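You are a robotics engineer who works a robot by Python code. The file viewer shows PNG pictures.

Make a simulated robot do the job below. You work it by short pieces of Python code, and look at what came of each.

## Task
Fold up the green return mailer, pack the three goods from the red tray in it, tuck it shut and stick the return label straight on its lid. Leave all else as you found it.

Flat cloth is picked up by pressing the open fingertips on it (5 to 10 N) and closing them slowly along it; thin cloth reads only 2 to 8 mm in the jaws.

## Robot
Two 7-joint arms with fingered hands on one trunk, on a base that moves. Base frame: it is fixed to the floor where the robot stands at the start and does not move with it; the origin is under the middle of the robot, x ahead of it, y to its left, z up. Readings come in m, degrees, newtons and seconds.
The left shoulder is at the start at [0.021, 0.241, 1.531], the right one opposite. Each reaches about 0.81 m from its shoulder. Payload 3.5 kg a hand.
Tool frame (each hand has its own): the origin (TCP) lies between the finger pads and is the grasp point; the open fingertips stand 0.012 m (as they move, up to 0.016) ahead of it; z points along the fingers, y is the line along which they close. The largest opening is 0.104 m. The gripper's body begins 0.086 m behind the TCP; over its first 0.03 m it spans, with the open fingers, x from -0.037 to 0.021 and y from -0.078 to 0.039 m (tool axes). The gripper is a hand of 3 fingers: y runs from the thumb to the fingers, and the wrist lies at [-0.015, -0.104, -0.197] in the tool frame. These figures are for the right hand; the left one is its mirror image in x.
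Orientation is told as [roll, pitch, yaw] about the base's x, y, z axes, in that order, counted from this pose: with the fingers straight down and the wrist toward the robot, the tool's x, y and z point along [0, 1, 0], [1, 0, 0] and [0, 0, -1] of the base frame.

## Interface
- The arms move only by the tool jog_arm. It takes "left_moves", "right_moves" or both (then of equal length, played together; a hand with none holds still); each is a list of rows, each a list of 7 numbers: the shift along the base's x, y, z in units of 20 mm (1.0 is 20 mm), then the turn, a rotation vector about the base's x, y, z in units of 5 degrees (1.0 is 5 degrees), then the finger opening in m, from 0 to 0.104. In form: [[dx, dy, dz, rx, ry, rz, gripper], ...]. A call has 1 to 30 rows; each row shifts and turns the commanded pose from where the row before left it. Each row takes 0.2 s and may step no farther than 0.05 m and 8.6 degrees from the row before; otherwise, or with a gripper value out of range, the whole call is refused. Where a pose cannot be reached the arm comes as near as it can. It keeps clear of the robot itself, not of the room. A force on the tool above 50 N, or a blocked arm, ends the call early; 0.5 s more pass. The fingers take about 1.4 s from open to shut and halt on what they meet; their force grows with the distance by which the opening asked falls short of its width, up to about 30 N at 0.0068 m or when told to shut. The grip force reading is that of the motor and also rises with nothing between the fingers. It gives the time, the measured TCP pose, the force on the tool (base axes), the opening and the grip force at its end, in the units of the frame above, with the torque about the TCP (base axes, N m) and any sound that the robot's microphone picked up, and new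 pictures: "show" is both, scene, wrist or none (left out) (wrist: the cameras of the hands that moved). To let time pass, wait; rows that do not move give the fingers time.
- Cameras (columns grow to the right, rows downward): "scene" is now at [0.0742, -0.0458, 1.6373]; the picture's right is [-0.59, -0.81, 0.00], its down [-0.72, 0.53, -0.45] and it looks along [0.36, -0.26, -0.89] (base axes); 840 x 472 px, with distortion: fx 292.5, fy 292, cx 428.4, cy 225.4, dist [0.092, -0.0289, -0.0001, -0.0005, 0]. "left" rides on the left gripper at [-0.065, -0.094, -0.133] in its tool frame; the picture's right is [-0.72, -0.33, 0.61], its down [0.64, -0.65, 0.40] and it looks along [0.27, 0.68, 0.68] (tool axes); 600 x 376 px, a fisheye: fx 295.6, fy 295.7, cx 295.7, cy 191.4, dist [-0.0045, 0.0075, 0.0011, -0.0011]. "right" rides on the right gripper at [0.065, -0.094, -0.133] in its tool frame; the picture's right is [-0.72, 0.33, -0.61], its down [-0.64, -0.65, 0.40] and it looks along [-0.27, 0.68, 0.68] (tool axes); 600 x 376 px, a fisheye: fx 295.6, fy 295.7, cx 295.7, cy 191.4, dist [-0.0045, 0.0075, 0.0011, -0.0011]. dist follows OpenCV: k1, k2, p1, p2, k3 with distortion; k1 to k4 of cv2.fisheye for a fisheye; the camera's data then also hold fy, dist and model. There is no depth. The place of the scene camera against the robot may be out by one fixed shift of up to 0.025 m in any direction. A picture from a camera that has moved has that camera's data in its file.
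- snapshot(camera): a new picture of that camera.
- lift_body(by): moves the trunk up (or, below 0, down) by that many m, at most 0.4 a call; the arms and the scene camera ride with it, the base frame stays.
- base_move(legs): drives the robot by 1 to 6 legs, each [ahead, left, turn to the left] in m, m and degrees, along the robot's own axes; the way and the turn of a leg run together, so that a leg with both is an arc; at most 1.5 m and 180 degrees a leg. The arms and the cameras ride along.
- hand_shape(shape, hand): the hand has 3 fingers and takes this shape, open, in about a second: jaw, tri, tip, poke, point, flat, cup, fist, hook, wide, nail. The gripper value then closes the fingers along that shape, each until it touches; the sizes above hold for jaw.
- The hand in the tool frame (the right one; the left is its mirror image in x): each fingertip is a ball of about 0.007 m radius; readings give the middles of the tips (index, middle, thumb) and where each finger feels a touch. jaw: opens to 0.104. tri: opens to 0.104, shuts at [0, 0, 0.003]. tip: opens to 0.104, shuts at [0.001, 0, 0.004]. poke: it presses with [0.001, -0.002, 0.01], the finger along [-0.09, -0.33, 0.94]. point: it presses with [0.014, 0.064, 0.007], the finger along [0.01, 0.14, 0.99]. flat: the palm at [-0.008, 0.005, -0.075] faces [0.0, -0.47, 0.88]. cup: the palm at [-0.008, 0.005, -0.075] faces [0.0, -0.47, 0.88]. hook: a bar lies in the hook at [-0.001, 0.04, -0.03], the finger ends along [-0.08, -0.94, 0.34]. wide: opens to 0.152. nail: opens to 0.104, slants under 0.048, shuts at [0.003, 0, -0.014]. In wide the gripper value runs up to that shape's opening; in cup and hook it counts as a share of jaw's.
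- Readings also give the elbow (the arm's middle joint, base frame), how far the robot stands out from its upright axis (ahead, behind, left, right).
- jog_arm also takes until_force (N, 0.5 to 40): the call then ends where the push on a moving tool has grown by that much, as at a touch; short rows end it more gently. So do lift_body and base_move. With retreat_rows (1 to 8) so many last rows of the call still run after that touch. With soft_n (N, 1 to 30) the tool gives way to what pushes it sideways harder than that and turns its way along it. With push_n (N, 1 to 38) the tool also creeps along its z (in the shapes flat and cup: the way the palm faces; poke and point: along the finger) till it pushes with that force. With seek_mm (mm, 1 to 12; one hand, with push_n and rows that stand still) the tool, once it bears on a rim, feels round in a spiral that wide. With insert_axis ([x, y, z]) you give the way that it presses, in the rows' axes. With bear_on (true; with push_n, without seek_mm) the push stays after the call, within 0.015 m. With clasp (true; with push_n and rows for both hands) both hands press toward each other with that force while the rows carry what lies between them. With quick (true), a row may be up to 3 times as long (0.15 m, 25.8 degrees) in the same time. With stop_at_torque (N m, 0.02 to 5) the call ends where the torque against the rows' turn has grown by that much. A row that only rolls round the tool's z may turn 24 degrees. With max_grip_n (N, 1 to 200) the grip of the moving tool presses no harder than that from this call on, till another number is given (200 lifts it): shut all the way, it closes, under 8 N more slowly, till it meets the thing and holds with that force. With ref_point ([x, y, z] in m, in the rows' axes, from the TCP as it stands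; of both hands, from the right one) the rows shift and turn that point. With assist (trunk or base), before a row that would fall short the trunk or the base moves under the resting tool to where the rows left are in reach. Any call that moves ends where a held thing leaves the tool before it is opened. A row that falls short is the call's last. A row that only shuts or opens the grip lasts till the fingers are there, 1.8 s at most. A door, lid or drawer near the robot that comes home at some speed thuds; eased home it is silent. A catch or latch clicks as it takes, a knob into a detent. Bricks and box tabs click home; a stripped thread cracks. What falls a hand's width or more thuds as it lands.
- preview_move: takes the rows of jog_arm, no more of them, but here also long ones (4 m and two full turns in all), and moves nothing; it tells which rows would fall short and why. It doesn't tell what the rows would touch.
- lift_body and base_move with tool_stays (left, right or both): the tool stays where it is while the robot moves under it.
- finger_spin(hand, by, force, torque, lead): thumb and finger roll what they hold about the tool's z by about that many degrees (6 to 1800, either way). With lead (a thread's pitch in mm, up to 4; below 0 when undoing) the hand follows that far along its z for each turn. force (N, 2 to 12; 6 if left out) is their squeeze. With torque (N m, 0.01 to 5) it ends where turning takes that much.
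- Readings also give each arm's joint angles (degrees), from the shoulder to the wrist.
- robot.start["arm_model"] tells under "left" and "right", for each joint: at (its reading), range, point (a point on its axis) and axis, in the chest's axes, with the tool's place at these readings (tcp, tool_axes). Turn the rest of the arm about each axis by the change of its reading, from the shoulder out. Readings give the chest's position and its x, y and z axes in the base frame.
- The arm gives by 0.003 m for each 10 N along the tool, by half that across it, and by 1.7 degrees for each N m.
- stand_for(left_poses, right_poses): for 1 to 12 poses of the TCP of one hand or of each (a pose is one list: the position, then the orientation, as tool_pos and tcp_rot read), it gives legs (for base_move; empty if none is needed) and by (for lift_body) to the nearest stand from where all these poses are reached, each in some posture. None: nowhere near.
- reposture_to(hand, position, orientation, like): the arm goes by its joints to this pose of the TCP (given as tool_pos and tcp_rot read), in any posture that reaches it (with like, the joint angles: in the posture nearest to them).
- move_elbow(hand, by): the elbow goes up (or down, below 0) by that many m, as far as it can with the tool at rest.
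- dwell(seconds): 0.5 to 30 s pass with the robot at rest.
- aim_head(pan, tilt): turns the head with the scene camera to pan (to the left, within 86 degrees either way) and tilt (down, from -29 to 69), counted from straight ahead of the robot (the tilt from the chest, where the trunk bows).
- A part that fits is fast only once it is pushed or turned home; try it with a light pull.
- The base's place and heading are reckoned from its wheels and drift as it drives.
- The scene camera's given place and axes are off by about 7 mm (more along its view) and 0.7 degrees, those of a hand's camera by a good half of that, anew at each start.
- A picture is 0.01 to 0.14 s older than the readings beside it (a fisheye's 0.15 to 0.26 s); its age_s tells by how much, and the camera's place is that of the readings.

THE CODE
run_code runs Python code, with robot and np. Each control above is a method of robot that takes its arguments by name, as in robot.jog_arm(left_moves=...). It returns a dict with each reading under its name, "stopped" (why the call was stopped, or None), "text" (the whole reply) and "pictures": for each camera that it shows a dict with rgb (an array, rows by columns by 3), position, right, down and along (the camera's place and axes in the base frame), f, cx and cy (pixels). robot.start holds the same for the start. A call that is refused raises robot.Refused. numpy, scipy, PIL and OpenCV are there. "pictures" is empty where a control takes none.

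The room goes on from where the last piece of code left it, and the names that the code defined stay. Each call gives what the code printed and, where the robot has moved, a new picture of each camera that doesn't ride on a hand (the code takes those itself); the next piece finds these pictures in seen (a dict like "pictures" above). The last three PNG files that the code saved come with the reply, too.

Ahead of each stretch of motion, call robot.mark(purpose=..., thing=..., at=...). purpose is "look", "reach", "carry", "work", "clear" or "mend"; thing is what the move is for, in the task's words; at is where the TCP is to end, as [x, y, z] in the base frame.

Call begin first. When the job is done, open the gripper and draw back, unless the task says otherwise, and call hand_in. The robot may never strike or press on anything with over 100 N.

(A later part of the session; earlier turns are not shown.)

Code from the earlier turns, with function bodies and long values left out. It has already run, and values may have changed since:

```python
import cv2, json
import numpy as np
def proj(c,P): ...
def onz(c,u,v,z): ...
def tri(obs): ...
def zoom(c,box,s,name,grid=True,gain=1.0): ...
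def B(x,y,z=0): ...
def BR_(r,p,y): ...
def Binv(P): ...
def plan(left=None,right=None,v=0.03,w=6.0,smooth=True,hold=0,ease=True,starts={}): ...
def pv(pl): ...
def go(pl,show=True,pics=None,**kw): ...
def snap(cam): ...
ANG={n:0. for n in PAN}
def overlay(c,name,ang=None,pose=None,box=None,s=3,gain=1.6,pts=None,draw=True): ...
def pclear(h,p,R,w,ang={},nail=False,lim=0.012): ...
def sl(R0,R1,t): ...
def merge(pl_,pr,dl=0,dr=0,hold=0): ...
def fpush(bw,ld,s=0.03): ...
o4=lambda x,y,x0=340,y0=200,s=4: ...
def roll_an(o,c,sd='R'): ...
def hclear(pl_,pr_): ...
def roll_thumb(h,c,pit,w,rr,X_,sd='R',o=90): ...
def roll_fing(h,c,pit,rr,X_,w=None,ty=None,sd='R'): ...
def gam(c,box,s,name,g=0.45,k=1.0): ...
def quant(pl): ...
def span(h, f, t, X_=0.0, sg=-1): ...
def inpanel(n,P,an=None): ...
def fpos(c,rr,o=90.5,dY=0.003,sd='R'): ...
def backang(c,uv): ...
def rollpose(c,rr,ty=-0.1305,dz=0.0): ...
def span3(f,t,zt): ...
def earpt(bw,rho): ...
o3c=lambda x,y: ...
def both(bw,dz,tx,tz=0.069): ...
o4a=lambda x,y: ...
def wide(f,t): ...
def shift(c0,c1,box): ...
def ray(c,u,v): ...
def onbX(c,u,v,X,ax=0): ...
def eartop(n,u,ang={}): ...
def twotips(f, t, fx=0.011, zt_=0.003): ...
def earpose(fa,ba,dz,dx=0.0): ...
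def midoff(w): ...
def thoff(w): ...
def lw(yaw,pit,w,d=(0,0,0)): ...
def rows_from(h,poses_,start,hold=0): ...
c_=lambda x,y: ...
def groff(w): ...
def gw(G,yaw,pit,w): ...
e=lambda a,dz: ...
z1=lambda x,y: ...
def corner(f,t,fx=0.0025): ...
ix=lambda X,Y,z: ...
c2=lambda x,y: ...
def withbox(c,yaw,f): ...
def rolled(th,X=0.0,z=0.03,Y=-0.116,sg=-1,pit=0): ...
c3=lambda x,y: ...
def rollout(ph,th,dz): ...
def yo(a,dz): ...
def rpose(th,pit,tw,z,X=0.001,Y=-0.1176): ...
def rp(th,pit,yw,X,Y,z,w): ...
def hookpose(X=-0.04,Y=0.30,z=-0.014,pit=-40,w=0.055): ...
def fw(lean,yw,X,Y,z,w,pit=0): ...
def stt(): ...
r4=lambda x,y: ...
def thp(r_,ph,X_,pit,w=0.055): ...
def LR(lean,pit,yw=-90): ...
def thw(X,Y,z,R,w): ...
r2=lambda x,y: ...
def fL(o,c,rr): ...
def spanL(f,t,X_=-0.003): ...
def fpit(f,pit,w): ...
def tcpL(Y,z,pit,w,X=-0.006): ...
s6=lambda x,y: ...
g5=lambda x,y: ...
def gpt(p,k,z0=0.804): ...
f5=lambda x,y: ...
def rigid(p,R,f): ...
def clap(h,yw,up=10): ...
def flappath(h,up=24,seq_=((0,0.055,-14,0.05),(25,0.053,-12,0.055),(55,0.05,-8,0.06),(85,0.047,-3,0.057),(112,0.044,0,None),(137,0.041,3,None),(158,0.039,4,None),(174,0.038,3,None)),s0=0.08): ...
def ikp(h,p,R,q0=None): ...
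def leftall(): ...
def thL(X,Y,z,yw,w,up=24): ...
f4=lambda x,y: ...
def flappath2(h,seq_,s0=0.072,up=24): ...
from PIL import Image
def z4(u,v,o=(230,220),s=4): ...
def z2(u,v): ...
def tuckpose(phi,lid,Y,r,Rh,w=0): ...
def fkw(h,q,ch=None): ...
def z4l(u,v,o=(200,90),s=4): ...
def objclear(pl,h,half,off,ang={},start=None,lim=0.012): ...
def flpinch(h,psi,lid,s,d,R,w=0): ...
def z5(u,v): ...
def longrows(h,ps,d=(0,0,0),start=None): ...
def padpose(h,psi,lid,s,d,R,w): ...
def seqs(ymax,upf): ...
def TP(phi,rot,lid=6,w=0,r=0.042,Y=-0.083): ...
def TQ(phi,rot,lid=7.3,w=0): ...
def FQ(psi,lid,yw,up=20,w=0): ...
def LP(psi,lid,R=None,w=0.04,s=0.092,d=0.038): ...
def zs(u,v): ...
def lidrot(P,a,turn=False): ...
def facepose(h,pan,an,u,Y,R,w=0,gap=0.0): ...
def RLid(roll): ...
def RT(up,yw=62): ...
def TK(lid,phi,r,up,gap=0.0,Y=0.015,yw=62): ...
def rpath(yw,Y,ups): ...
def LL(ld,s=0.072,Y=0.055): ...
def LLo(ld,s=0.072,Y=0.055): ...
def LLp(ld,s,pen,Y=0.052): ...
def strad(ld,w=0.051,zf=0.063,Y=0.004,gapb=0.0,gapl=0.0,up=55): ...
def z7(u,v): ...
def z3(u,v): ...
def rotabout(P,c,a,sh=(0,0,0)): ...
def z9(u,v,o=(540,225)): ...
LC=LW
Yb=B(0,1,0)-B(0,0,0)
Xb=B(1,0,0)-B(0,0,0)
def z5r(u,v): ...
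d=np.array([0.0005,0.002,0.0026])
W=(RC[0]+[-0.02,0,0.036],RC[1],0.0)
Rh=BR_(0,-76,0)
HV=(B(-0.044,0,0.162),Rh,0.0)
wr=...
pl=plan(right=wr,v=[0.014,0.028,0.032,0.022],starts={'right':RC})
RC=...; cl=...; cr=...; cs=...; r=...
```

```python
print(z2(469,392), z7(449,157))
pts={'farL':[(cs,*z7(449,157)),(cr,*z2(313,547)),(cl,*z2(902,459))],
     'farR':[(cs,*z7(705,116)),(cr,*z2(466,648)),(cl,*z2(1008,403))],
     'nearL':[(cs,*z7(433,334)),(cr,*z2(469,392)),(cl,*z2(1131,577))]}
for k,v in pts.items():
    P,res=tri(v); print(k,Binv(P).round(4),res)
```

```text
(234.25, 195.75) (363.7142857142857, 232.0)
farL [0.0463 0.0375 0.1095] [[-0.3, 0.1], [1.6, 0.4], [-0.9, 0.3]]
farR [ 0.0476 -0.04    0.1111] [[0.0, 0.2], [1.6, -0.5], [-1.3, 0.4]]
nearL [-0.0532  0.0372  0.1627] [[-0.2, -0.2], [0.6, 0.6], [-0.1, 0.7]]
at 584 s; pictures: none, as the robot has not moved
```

```python
cs=snap('scene'); cr=snap('right'); cl=snap('left')
def ovl(c,name,box,s,polys,gain=1.0,g=1.0):
    x0,y0,x1,y1=box
    a=cv2.resize(c['rgb'][y0:y1,x0:x1],None,fx=s,fy=s,interpolation=cv2.INTER_CUBIC)
    a=np.clip(((a/255.)**g)*255*gain,0,255).astype(np.uint8).copy()
    for poly,col in polys:
        for p in poly:
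            u,v=proj(c,B(*p))[0]
            cv2.drawMarker(a,(int((u-x0+.5)*s),int((v-y0+.5)*s)),col,cv2.MARKER_CROSS,9,1)
    Image.fromarray(a).save(name)
lidc=[(-0.0715,0.11,0.076),(-0.0715,-0.11,0.076),(0.0785,0.11,0.079),(0.0785,-0.11,0.079)]
tgt=[(-0.0565,0.04,0.077),(-0.0565,-0.04,0.077),(0.0635,0.04,0.079),(0.0635,-0.04,0.079)]
ovl(cs,'a.png',(300,190,470,320),7,[(lidc,(255,0,0)),(tgt,(255,255,0))])
ovl(cr,'b.png',(0,0,600,376),2,[(lidc,(255,0,0)),(tgt,(255,255,0))])
ovl(cl,'c.png',(0,0,600,376),2,[(lidc,(255,0,0)),(tgt,(255,255,0))])
print(LC,RC)
```

```text
(array([0.6092, 0.1861, 0.9483]), array([[-0.0903,  0.9934,  0.0706],
       [ 0.7828,  0.1146, -0.6116],
       [-0.6157,  0.    , -0.788 ]]), 0.0) (array([0.5343, 0.0066, 0.9653]), array([[-0.1145,  0.2403,  0.9639],
       [ 0.9934,  0.0277,  0.1111],
       [ 0.    ,  0.9703, -0.2419]]), 0.0)
at 584 s; pictures: a.png, b.png, c.png
```

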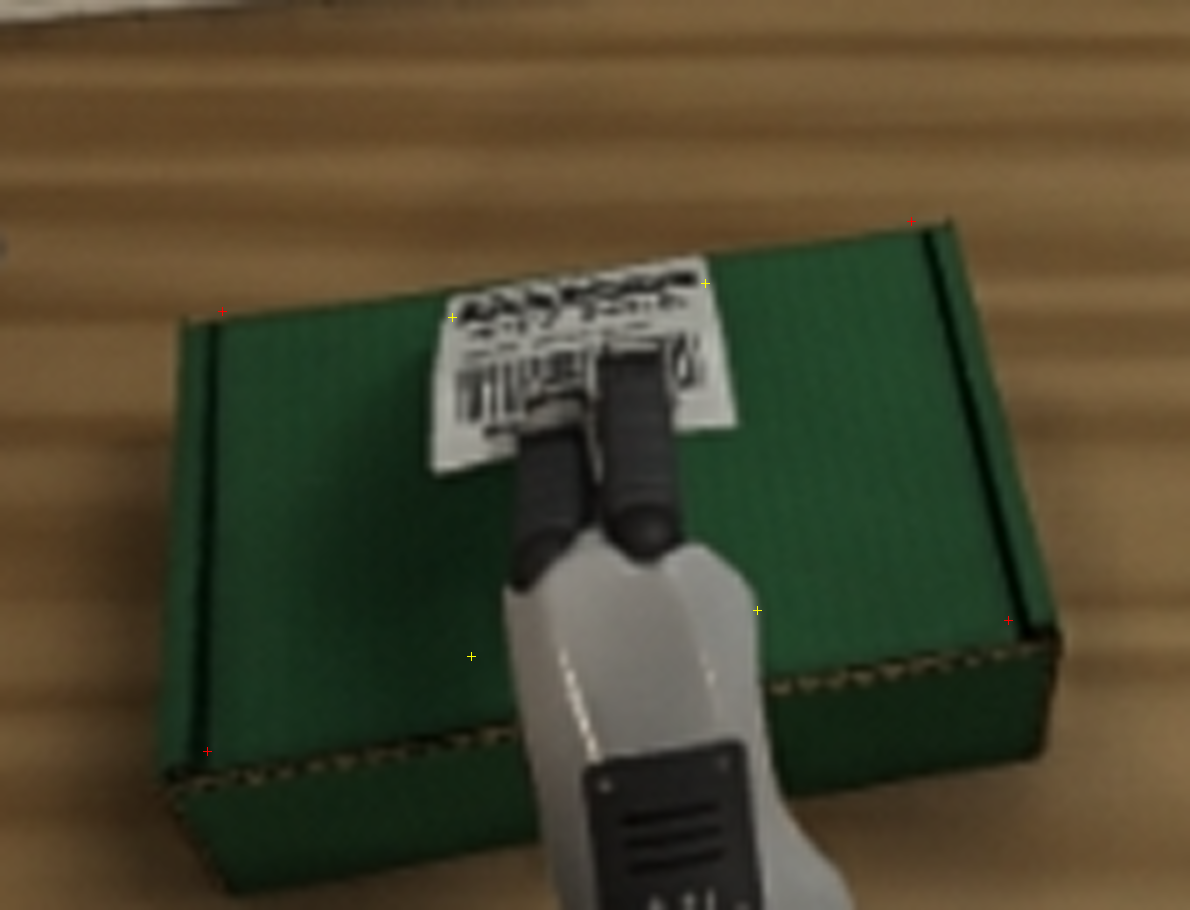

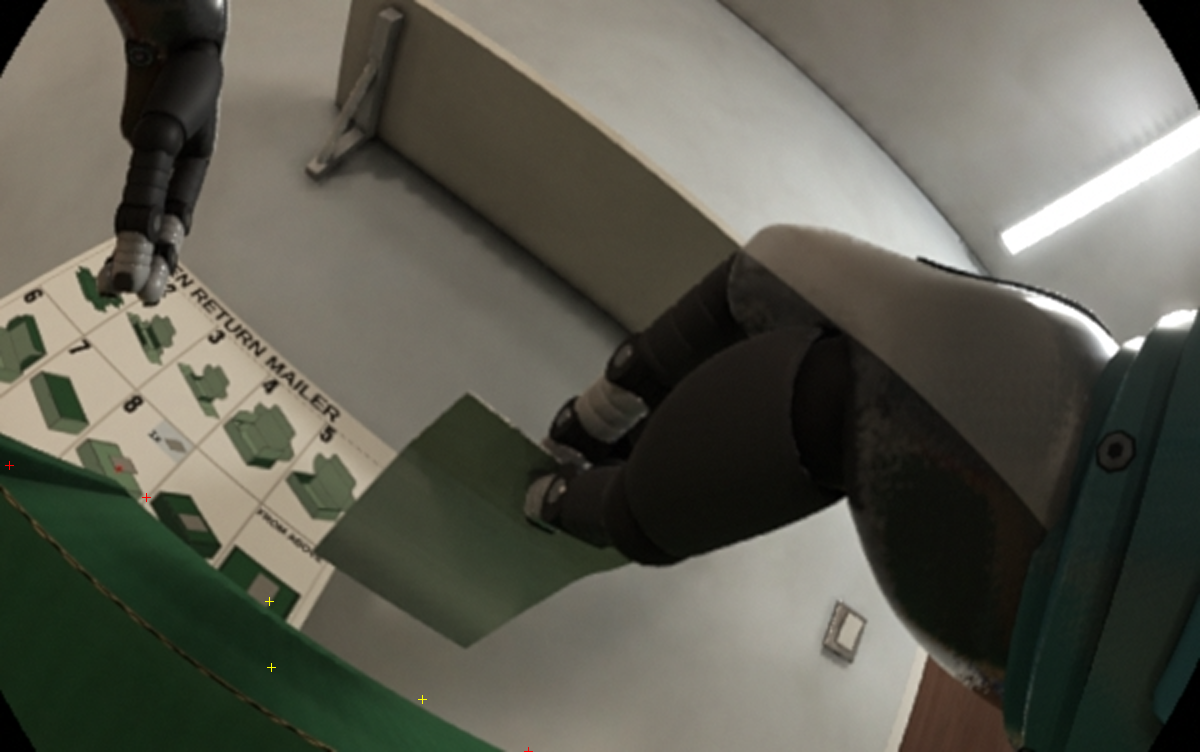

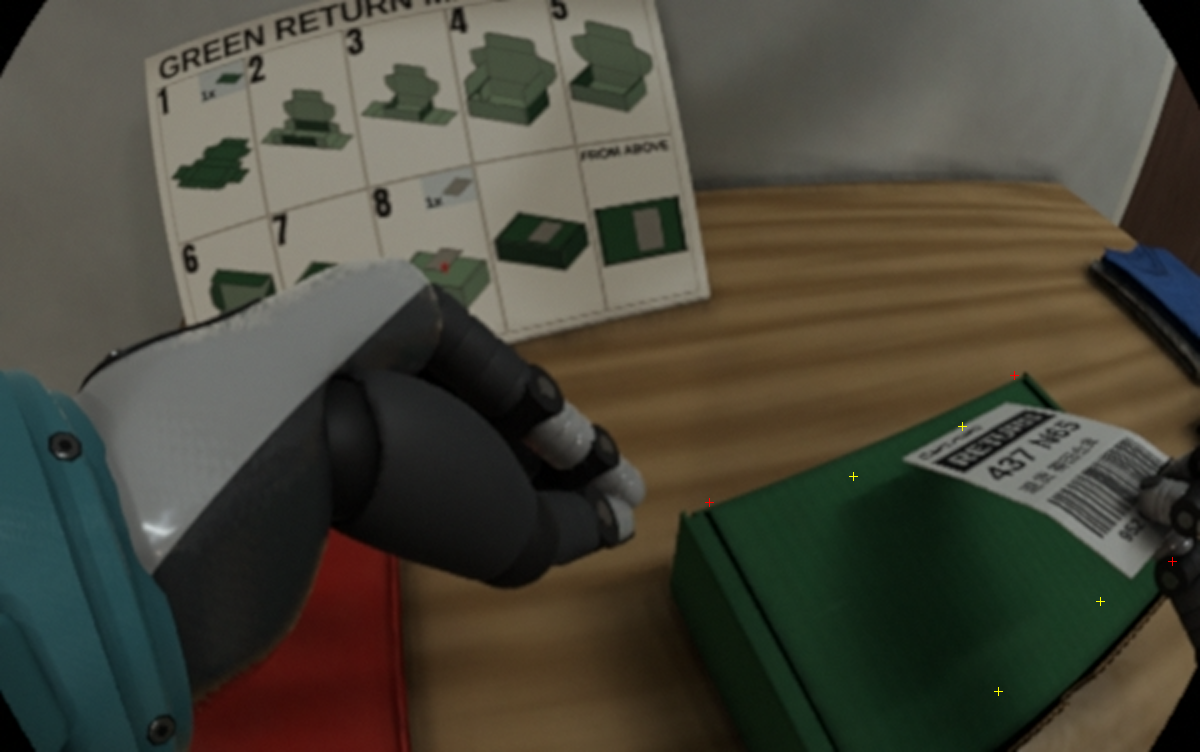

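```python
zoom(cl,(235,60,365,170),9,'a.png',gain=1.5)
zz=lambda u,v: z4(u,v,o=(300,190),s=7)
for k,(u,v) in {'farL':(217,322),'farR':(932,228),'nearL':(205,773),'nearR':(1020,636),'oFL':(183,322),'oFR':(952,221),'oNL':(165,775),'oNR':(1058,628)}.items():
    print(k,Binv(onz(cs,*zz(u,v),0.8033+0.078)).round(4))
for k,a,b in (('farL',(217,322),(710,510)),('farR',(932,228),(1018,380)),('oFL',(183,322),(683,513)),('oFR',(952,221),(1026,373))):
    P,res=tri([(cs,*zz(*a)),(cl,*z2(*b))]); print(k,Binv(P).round(4),res)
```

```text
farL [0.0751 0.1116 0.078 ]
farR [ 0.0749 -0.1165  0.078 ]
nearL [-0.079   0.1098  0.078 ]
nearR [-0.0782 -0.1119  0.078 ]
oFL [0.0769 0.1218 0.078 ]
oFR [ 0.0768 -0.1236  0.078 ]
oNL [-0.0776  0.12    0.078 ]
oNR [-0.0776 -0.123   0.078 ]
farL [0.0746 0.1114 0.0786] [[0.0, -0.0], [-0.0, 0.0]]
farR [ 0.0777 -0.1172  0.0738] [[-0.0, 0.2], [-0.1, -0.4]]
oFL [0.0788 0.1223 0.0761] [[0.0, -0.1], [-0.0, 0.3]]
oFR [ 0.0773 -0.1238  0.0773] [[-0.0, 0.0], [-0.0, -0.0]]
at 584 s; pictures: a.png
```

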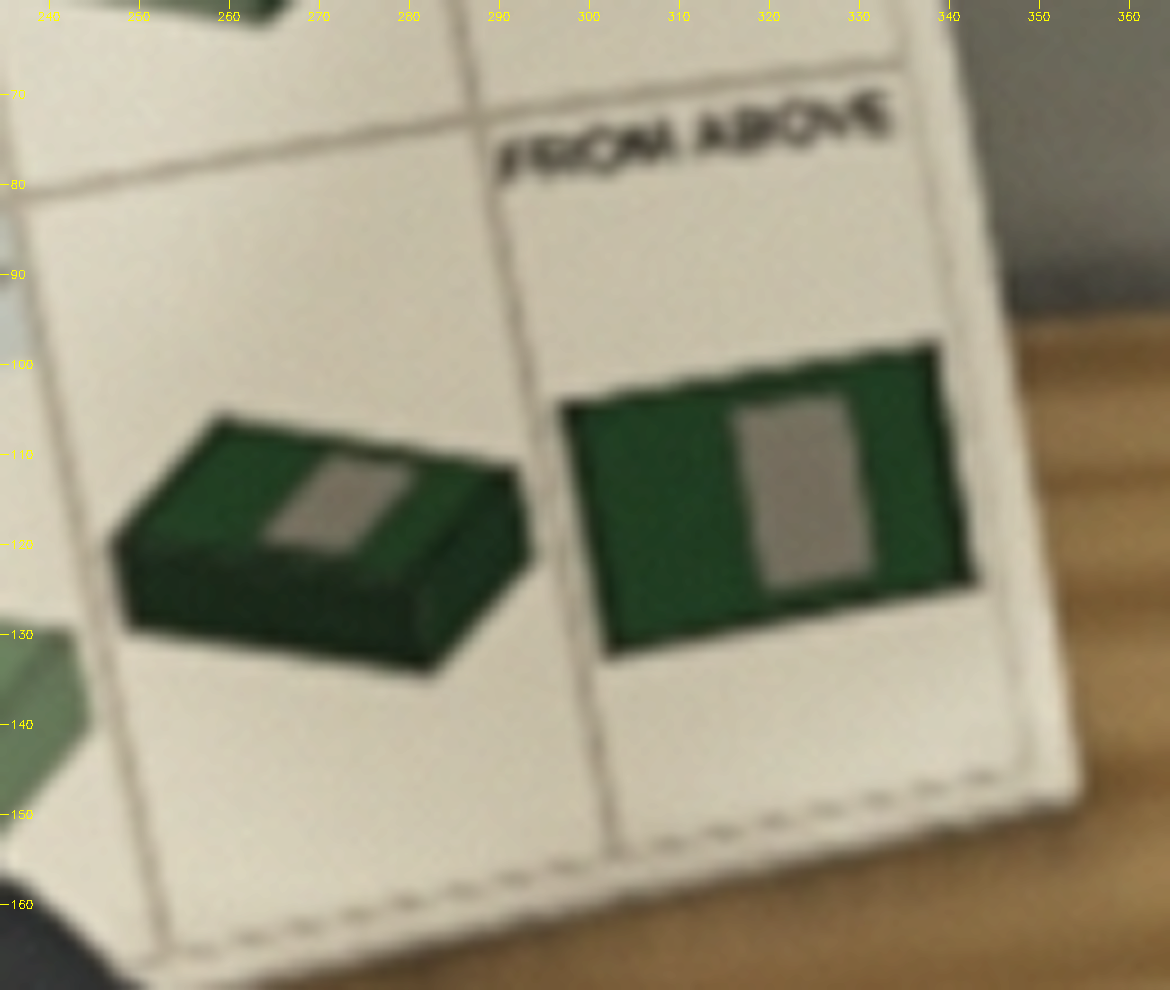

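```python
def rect(c,P00,ex,ey,W,H,s,name,gain=1.5):
    xs=np.arange(int(W*s))/s; ys=np.arange(int(H*s))/s
    Pg=P00[None,None]+xs[None,:,None]*ex+ys[:,None,None]*ey
    uv=proj(c,Pg.reshape(-1,3)).reshape(len(ys),len(xs),2).astype(np.float32)
    a=cv2.remap(c['rgb'],uv[...,0],uv[...,1],cv2.INTER_CUBIC)
    a=np.clip(a*gain,0,255).astype(np.uint8); Image.fromarray(a).save(name); return a
BL=np.array([0.85,0.451,0.803]); BRc=np.array([0.885,0.029,0.803]); ex=(BRc-BL)/np.linalg.norm(BRc-BL)
back=np.cross([0,0,1],ex); print(back)
up=np.cos(np.radians(35))*np.array([0,0,1.])+np.sin(np.radians(35))*back
rect(cl,BL+ex*0.15+up*0.17,ex,-up,0.29,0.18,4000,'a.png')
rect(cr,BL+ex*0.15+up*0.17,ex,-up,0.29,0.18,4000,'b.png')
rect(cs,BL+ex*(-0.02)+up*0.33,ex,-up,0.47,0.36,2400,'c.png',1.2)
```

```text
[ 0.9966  0.0827 -0.    ]
at 584 s; pictures: a.png, b.png, c.png
```

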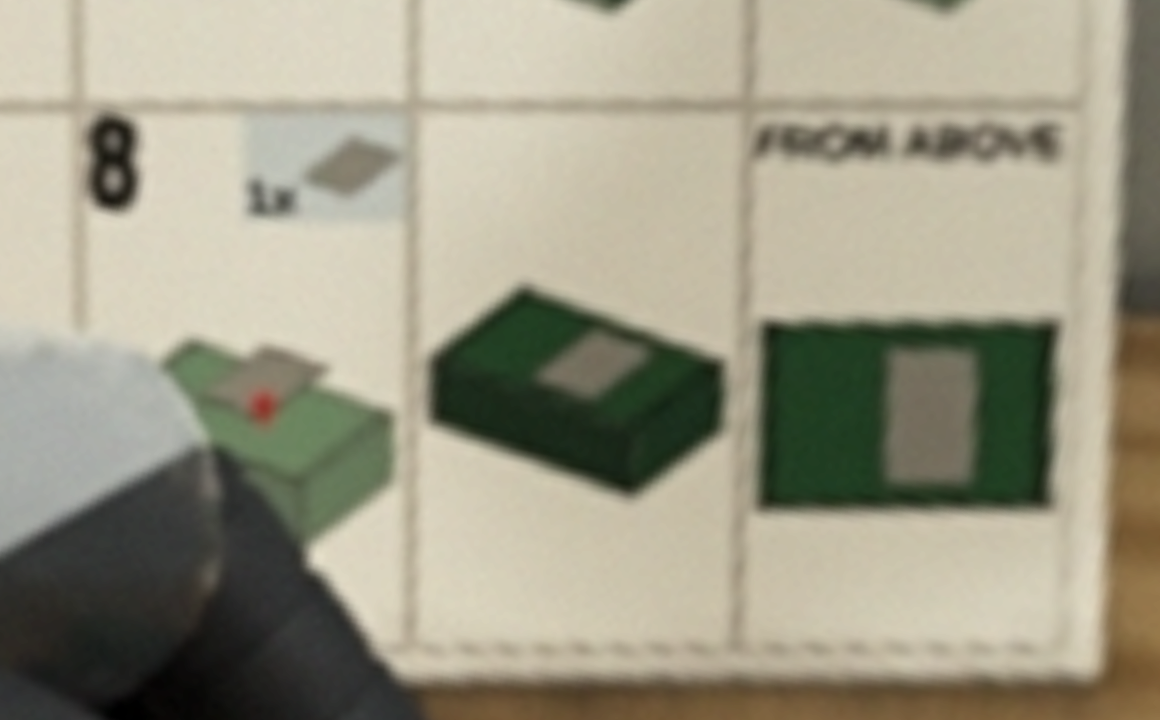

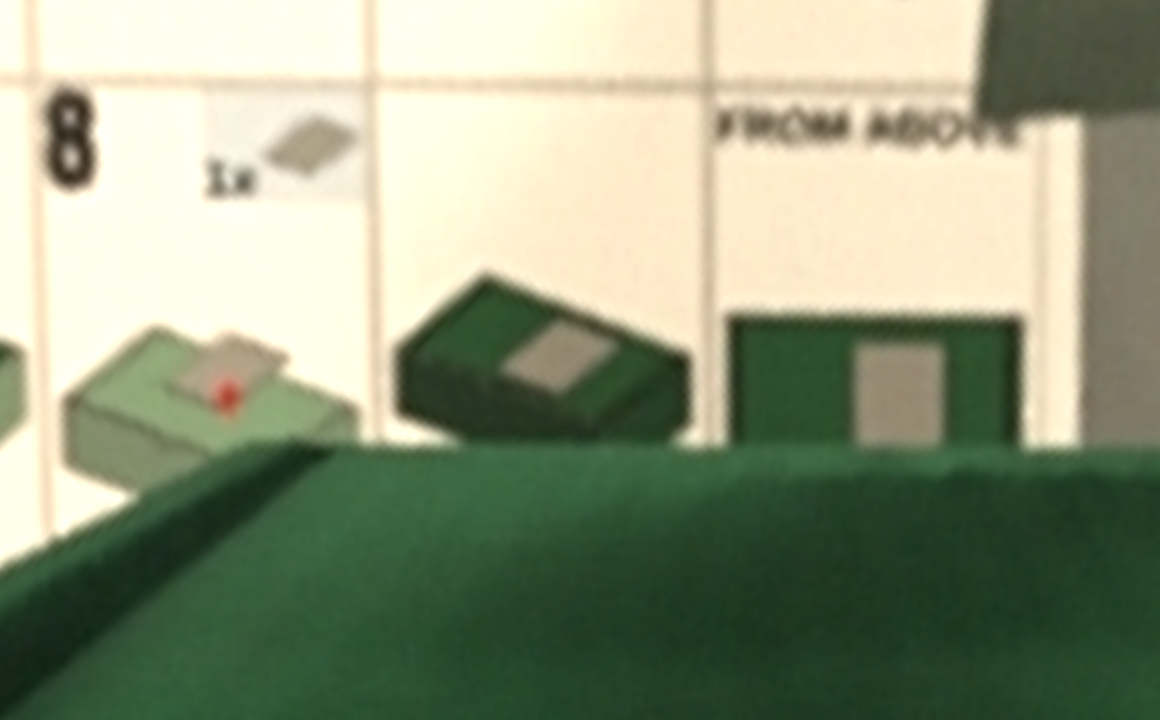

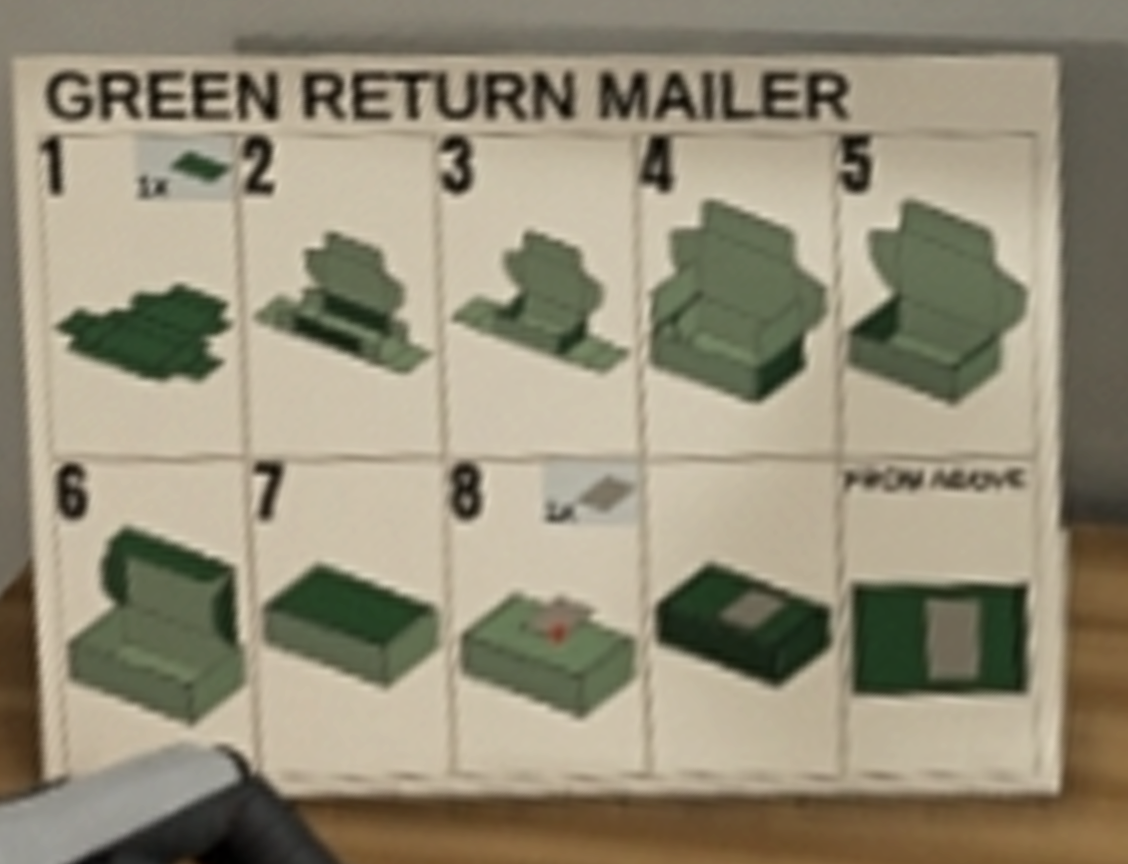

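```python
print(ANG)
YL=-0.016
R1=(B(-0.033,YL,0.136),BR_(0,-76,-0.5),0)
R2=(B(-0.046,YL,0.108),BR_(0,-70,-0.5),0)
RL=clap('left',0,52)
LP=facepose('left','lid',{},0.035,YL,RL,0,0.0)
print(Binv(LP[0]))
for s in (0.03,0.04,0.05): print(s,Binv(facepose('left','lid',{},s,YL,RL,0,0.0)[0]))
```

```text
{'base': 0.0, 'front': 88, 'back': 91, 'lid': 90, 'tuck': 88, 'feL': 90, 'beL': 90, 'outL': 90, 'topL': 88, 'inL': 92, 'flL': 90, 'feR': 90, 'beR': 90, 'outR': 90, 'topR': 88, 'inR': 92, 'flR': 90}
[ 0.0419 -0.0142  0.0946]
0.03 [ 0.0469 -0.0142  0.0947]
0.04 [ 0.0369 -0.0142  0.0945]
0.05 [ 0.0269 -0.0142  0.0944]
at 584 s; pictures: none, as the robot has not moved
```

```python
L1=(B(0.042,0.065,0.135),RL,0)
L2=(B(0.042,YL,0.110),RL,0)
L3=(B(0.042,YL,0.088),RL,0)
print(hclear(L1,R1),hclear(L2,R2),hclear(L3,R2), pclear('right',*R1),pclear('right',*R2,lim=0.02),pclear('right',R2[0],R2[1],0.02,lim=0.02))
pl=plan(left=[L1],right=[R1],v=0.018,starts={'left':LC,'right':RC})
pv(pl)
```

```text
0.083 0.047 0.039 {} {'front': (0.0099, 34), 'lid': (0.0108, 35), 'tuck': (0.0129, 35)} {'front': (0.0037, 35), 'lid': (0.005, 35), 'tuck': (0.0066, 35)}
7 rows: every row is in reach
left fingertips at the last pose, as now bent (base frame): [[0.615, 0.073, 0.939], [0.612, 0.088, 0.929], [0.607, 0.08, 0.936]]
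right fingertips at the last pose, as now bent (base frame): [[0.551, -0.003, 0.943], [0.552, -0.02, 0.944], [0.548, -0.008, 0.933]]
at 584 s; pictures: scene
```

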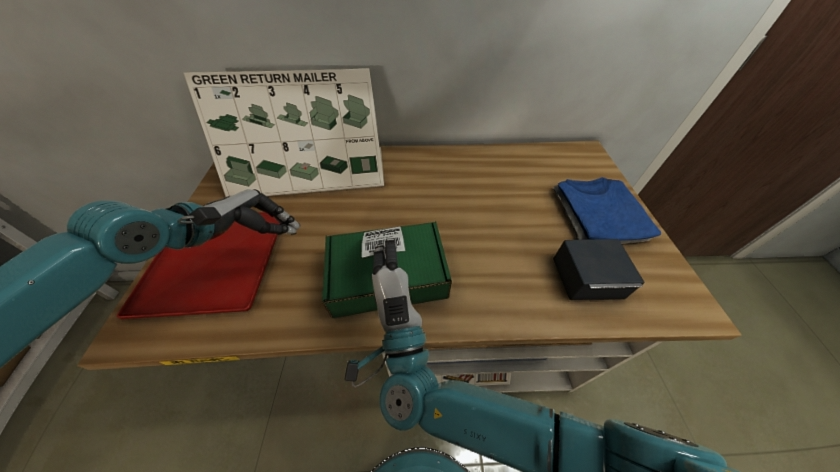

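```python
robot.mark(purpose='carry',thing='return label',at=R2[0].tolist())
go(pl); LC=L1; RC=R1
cs=snap('scene'); cr=snap('right'); cl=snap('left')
tgt=[(-0.060,0.023,0.077),(-0.060,-0.057,0.077),(0.059,0.023,0.079),(0.059,-0.057,0.079)]
ovl(cs,'a.png',(300,190,470,320),7,[(tgt,(255,255,0))])
ovl(cr,'b.png',(0,0,600,376),2,[(tgt,(255,255,0))],g=0.8)
ovl(cl,'c.png',(0,0,600,376),2,[(tgt,(255,255,0))],g=0.8)
```

```text
stopped: None | t 585.7
left pos [0.612, 0.0802, 0.9379] box [0.0416 0.0643 0.1346] rot [-38.0, 0.1, 6.5] F [-0.1, 0.0, 0.9] T [0.0, 0.01, 0.0] w 0.0 gf 12.0 q [31.3, 31.2, -40.6, 93.3, 37.5, -44.8, 56.9]
right pos [0.5457, -0.0077, 0.9393] box [-0.0343 -0.0155  0.136 ] rot [0.5, -75.9, 5.4] F [-0.1, -0.3, 0.0] T [0.01, -0.02, 0.01] w 0.0 gf 14.2 q [22.7, 3.7, -74.8, 63.0, -103.4, -74.1, 125.3]
  > right_touch: [[0.0064, 0.0003, 0.0038], [-0.01, 0.0007, 0.0027], [0.0007, 0.0003, 0.0035]]
  > left joints allow a turn about the tool's z of: [20.0, -130.0]
  > right joints allow a turn about the tool's z of: [20.0, -300.0]
at 586 s; pictures: scene, a.png, b.png, c.png
```

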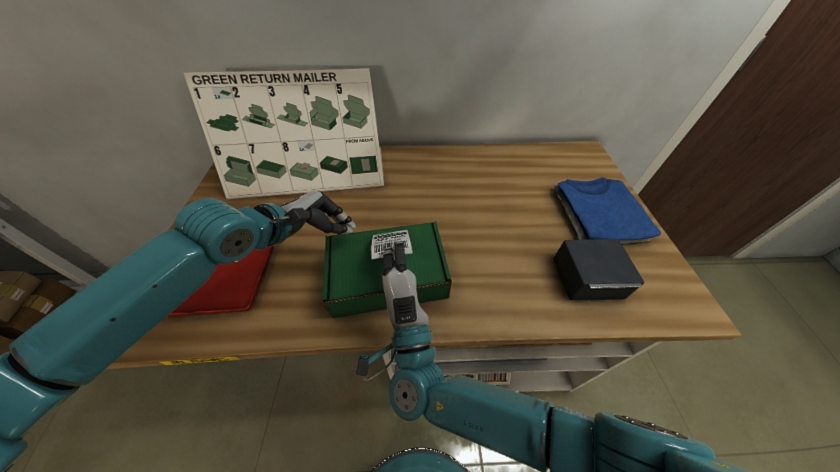

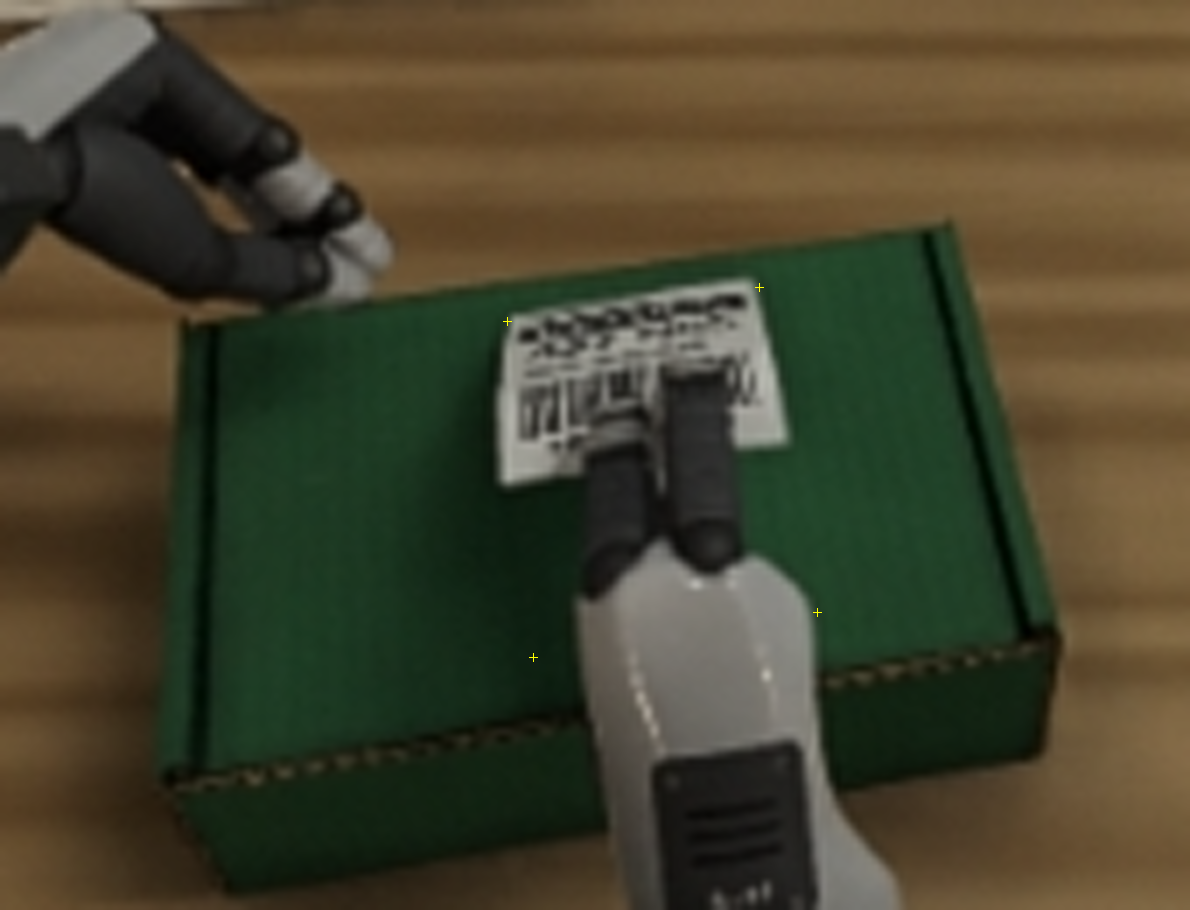

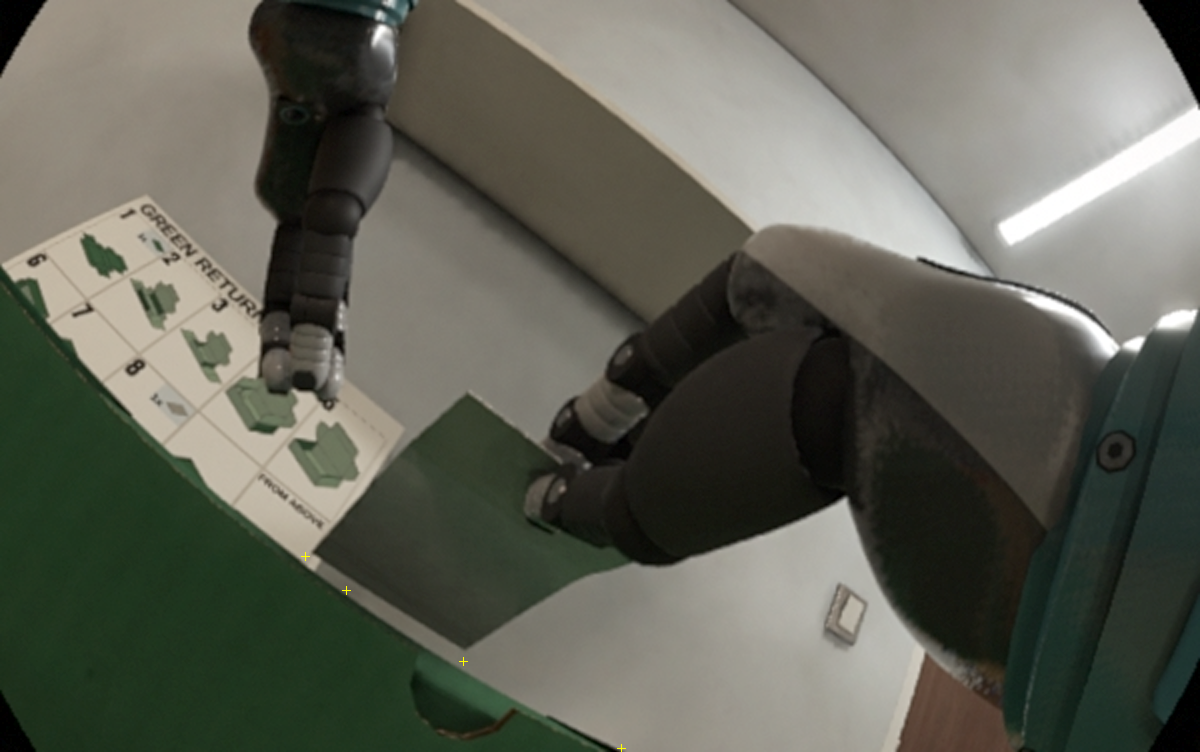

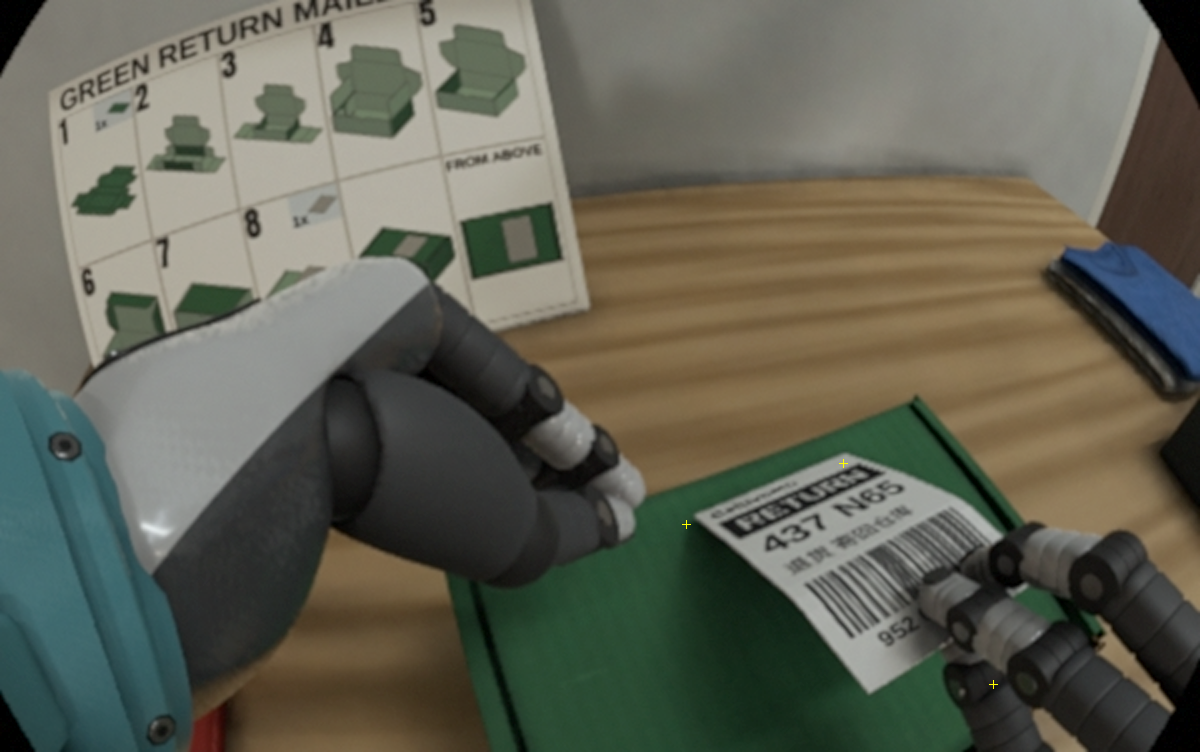

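```python
Ra=(B(-0.0335,YL,0.129),BR_(0,-75,-0.5),0); Rb=(B(-0.040,YL,0.119),BR_(0,-72.5,-0.5),0)
pr_=plan(right=[Ra,Rb,R2],v=0.006,w=2,starts={'right':RC})
L2=(B(0.040,YL,0.108),RL,0)
pl_=plan(left=[(B(0.041,0.01,0.126),RL,0),L2],v=0.014,starts={'left':LC})
pl=merge(pl_,pr_,dl=1); print(len(pl_['left_moves']),len(pr_['right_moves']))
go(pl); LC=L2; RC=R2
def look3(g=0.8):
    global cs,cr,cl
    cs=snap('scene'); cr=snap('right'); cl=snap('left')
    ovl(cs,'a.png',(300,190,470,320),7,[(tgt,(255,255,0))])
    ovl(cr,'b.png',(0,0,600,376),2,[],g=g)
    ovl(cl,'c.png',(0,0,600,376),2,[(tgt,(255,255,0))],g=g)
look3()
```

```text
8 7
stopped: None | t 587.9
left pos [0.6183, -0.001, 0.9117] box [ 0.0386 -0.0171  0.1084] rot [-38.1, 0.1, 6.5] F [-0.6, -0.2, 0.1] T [-0.03, 0.01, 0.03] w 0.0 gf 11.8 q [32.5, 17.6, -43.3, 84.2, 25.5, -44.2, 60.5]
right pos [0.5338, -0.0099, 0.9117] box [-0.0464 -0.0163  0.1084] rot [0.4, -70.1, 5.5] F [0.8, -0.1, 0.4] T [0.0, 0.0, -0.01] w 0.0 gf 13.9 q [20.1, 4.4, -74.3, 64.8, -100.2, -71.3, 123.3]
  > right_touch: [[0.0038, -0.0002, 0.0033], [-0.0119, 0.0002, 0.0015], [-0.0002, 0.0001, 0.0022]]
  > left joints allow a turn about the tool's z of: [30.0, -110.0]
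  > right joints allow a turn about the tool's z of: [20.0, -290.0]
at 588 s; pictures: scene, a.png, b.png, c.png
```

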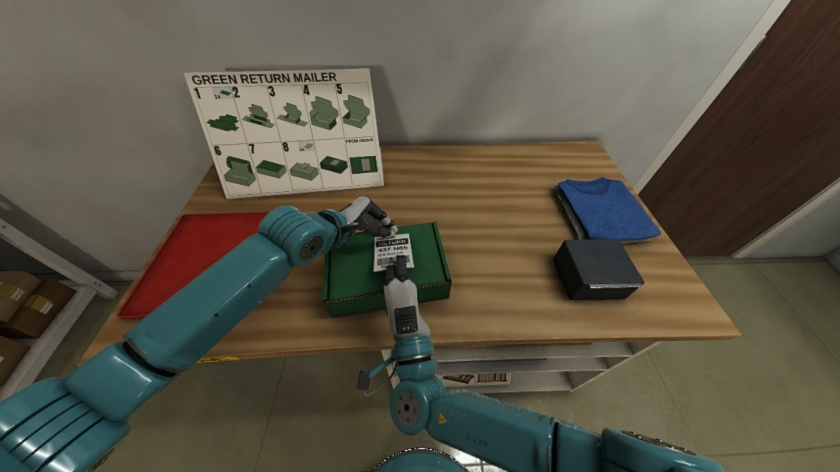

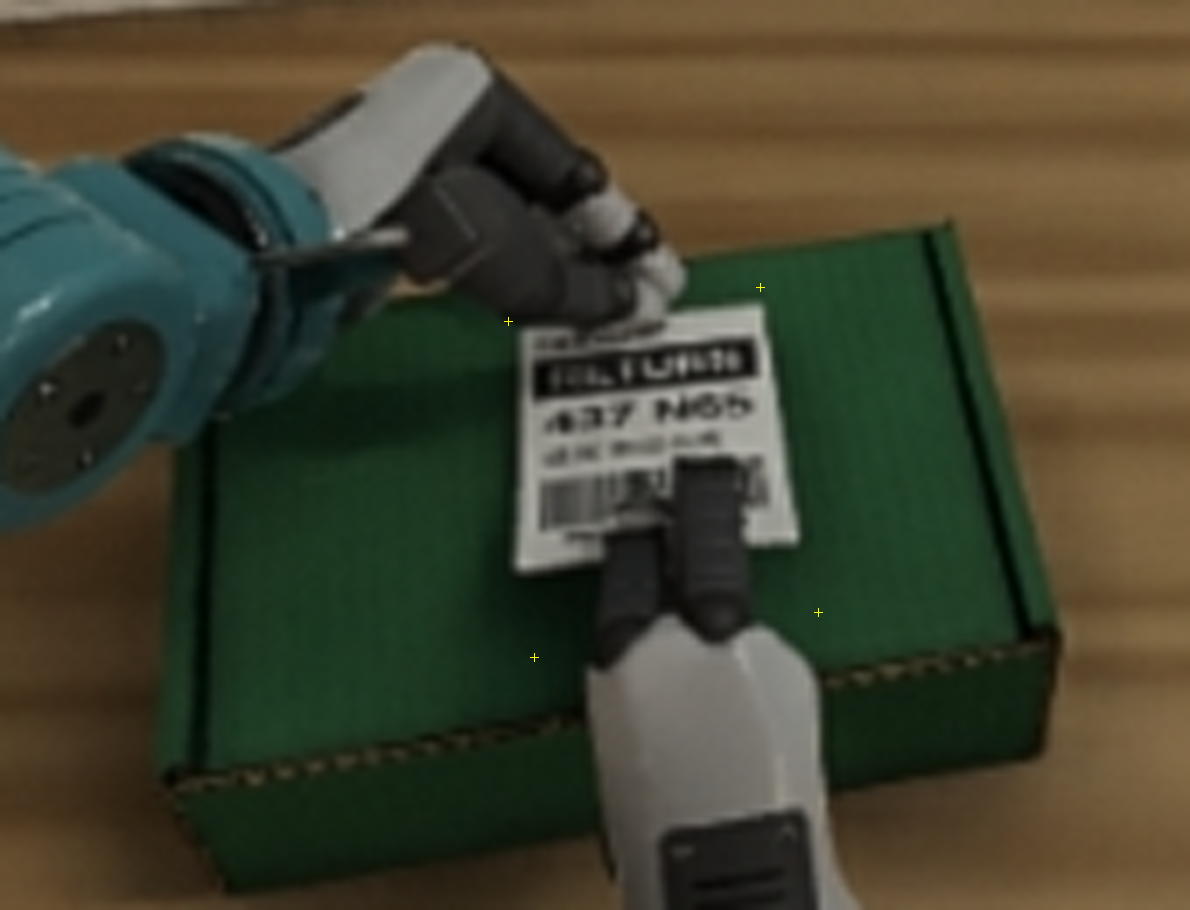

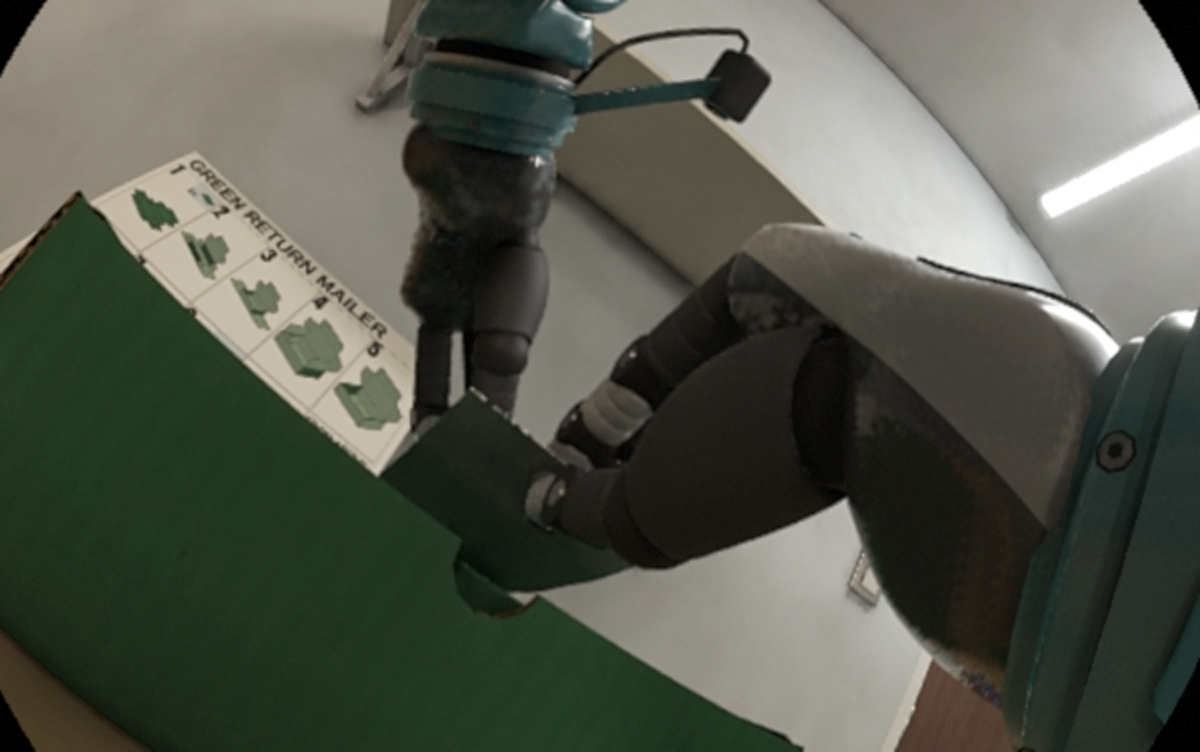

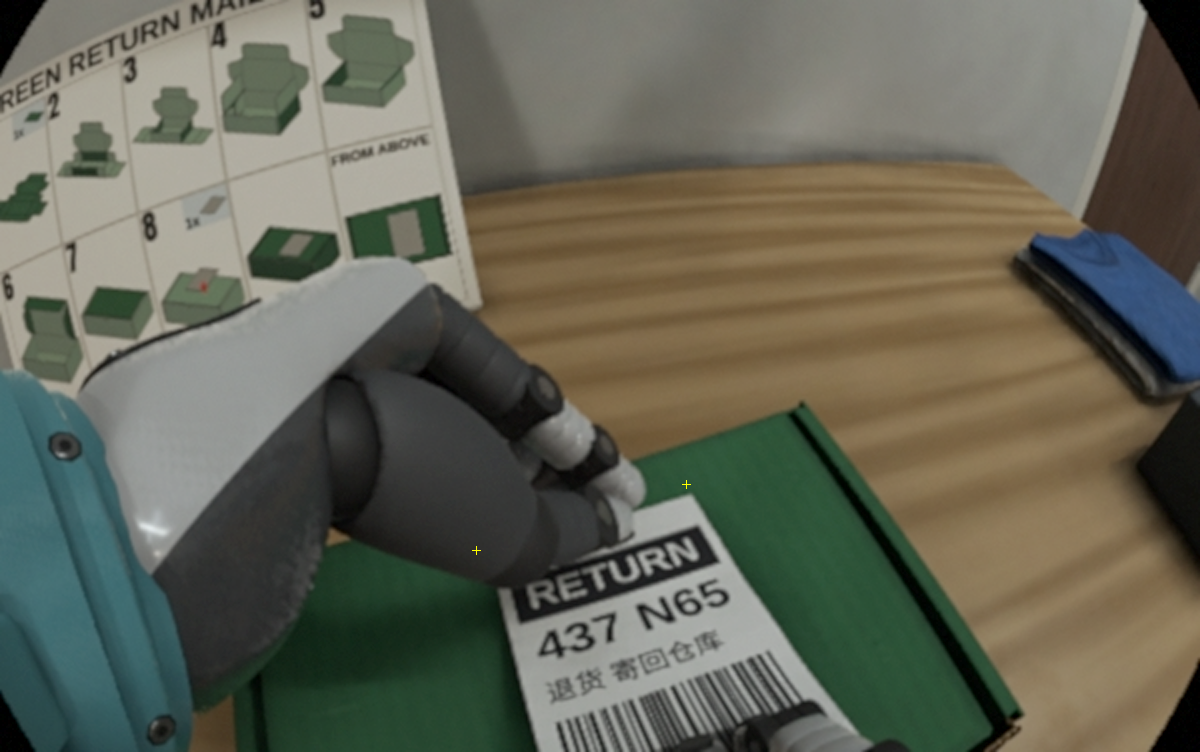

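```python
for k,(u,v) in {'farL':(520,328),'farR':(762,304)}.items(): print(k,Binv(onz(cs,*zz(u,v),0.8033+0.078)).round(4))
print(Binv(tri([(cs,*zz(762,304)),(cl,*z2(692,493))])[0]).round(4))
print(Binv(tri([(cs,*zz(516,574)),(cr,*z2(472,388))])[0]).round(4))
for k,(u,v) in {'nearL':(516,574),'nearR':(800,542)}.items(): print(k,Binv(onz(cs,*zz(u,v),0.8033+0.110)).round(4))
rect(cl,B(0.10,0.14,0.078),-Yb,-Xb,0.28,0.20,4000,'a.png',1.2)
rect(cs,B(0.10,0.14,0.078),-Yb,-Xb,0.28,0.20,4000,'b.png',1.2)
```

```text
farL [0.0565 0.0194 0.078 ]
farR [ 0.0529 -0.0568  0.078 ]
[ 0.0547 -0.0573  0.0772]
[-0.0547  0.0229  0.1126]
nearL [-0.053   0.0233  0.11  ]
nearR [-0.0566 -0.0532  0.11  ]
at 588 s; pictures: a.png, b.png
```

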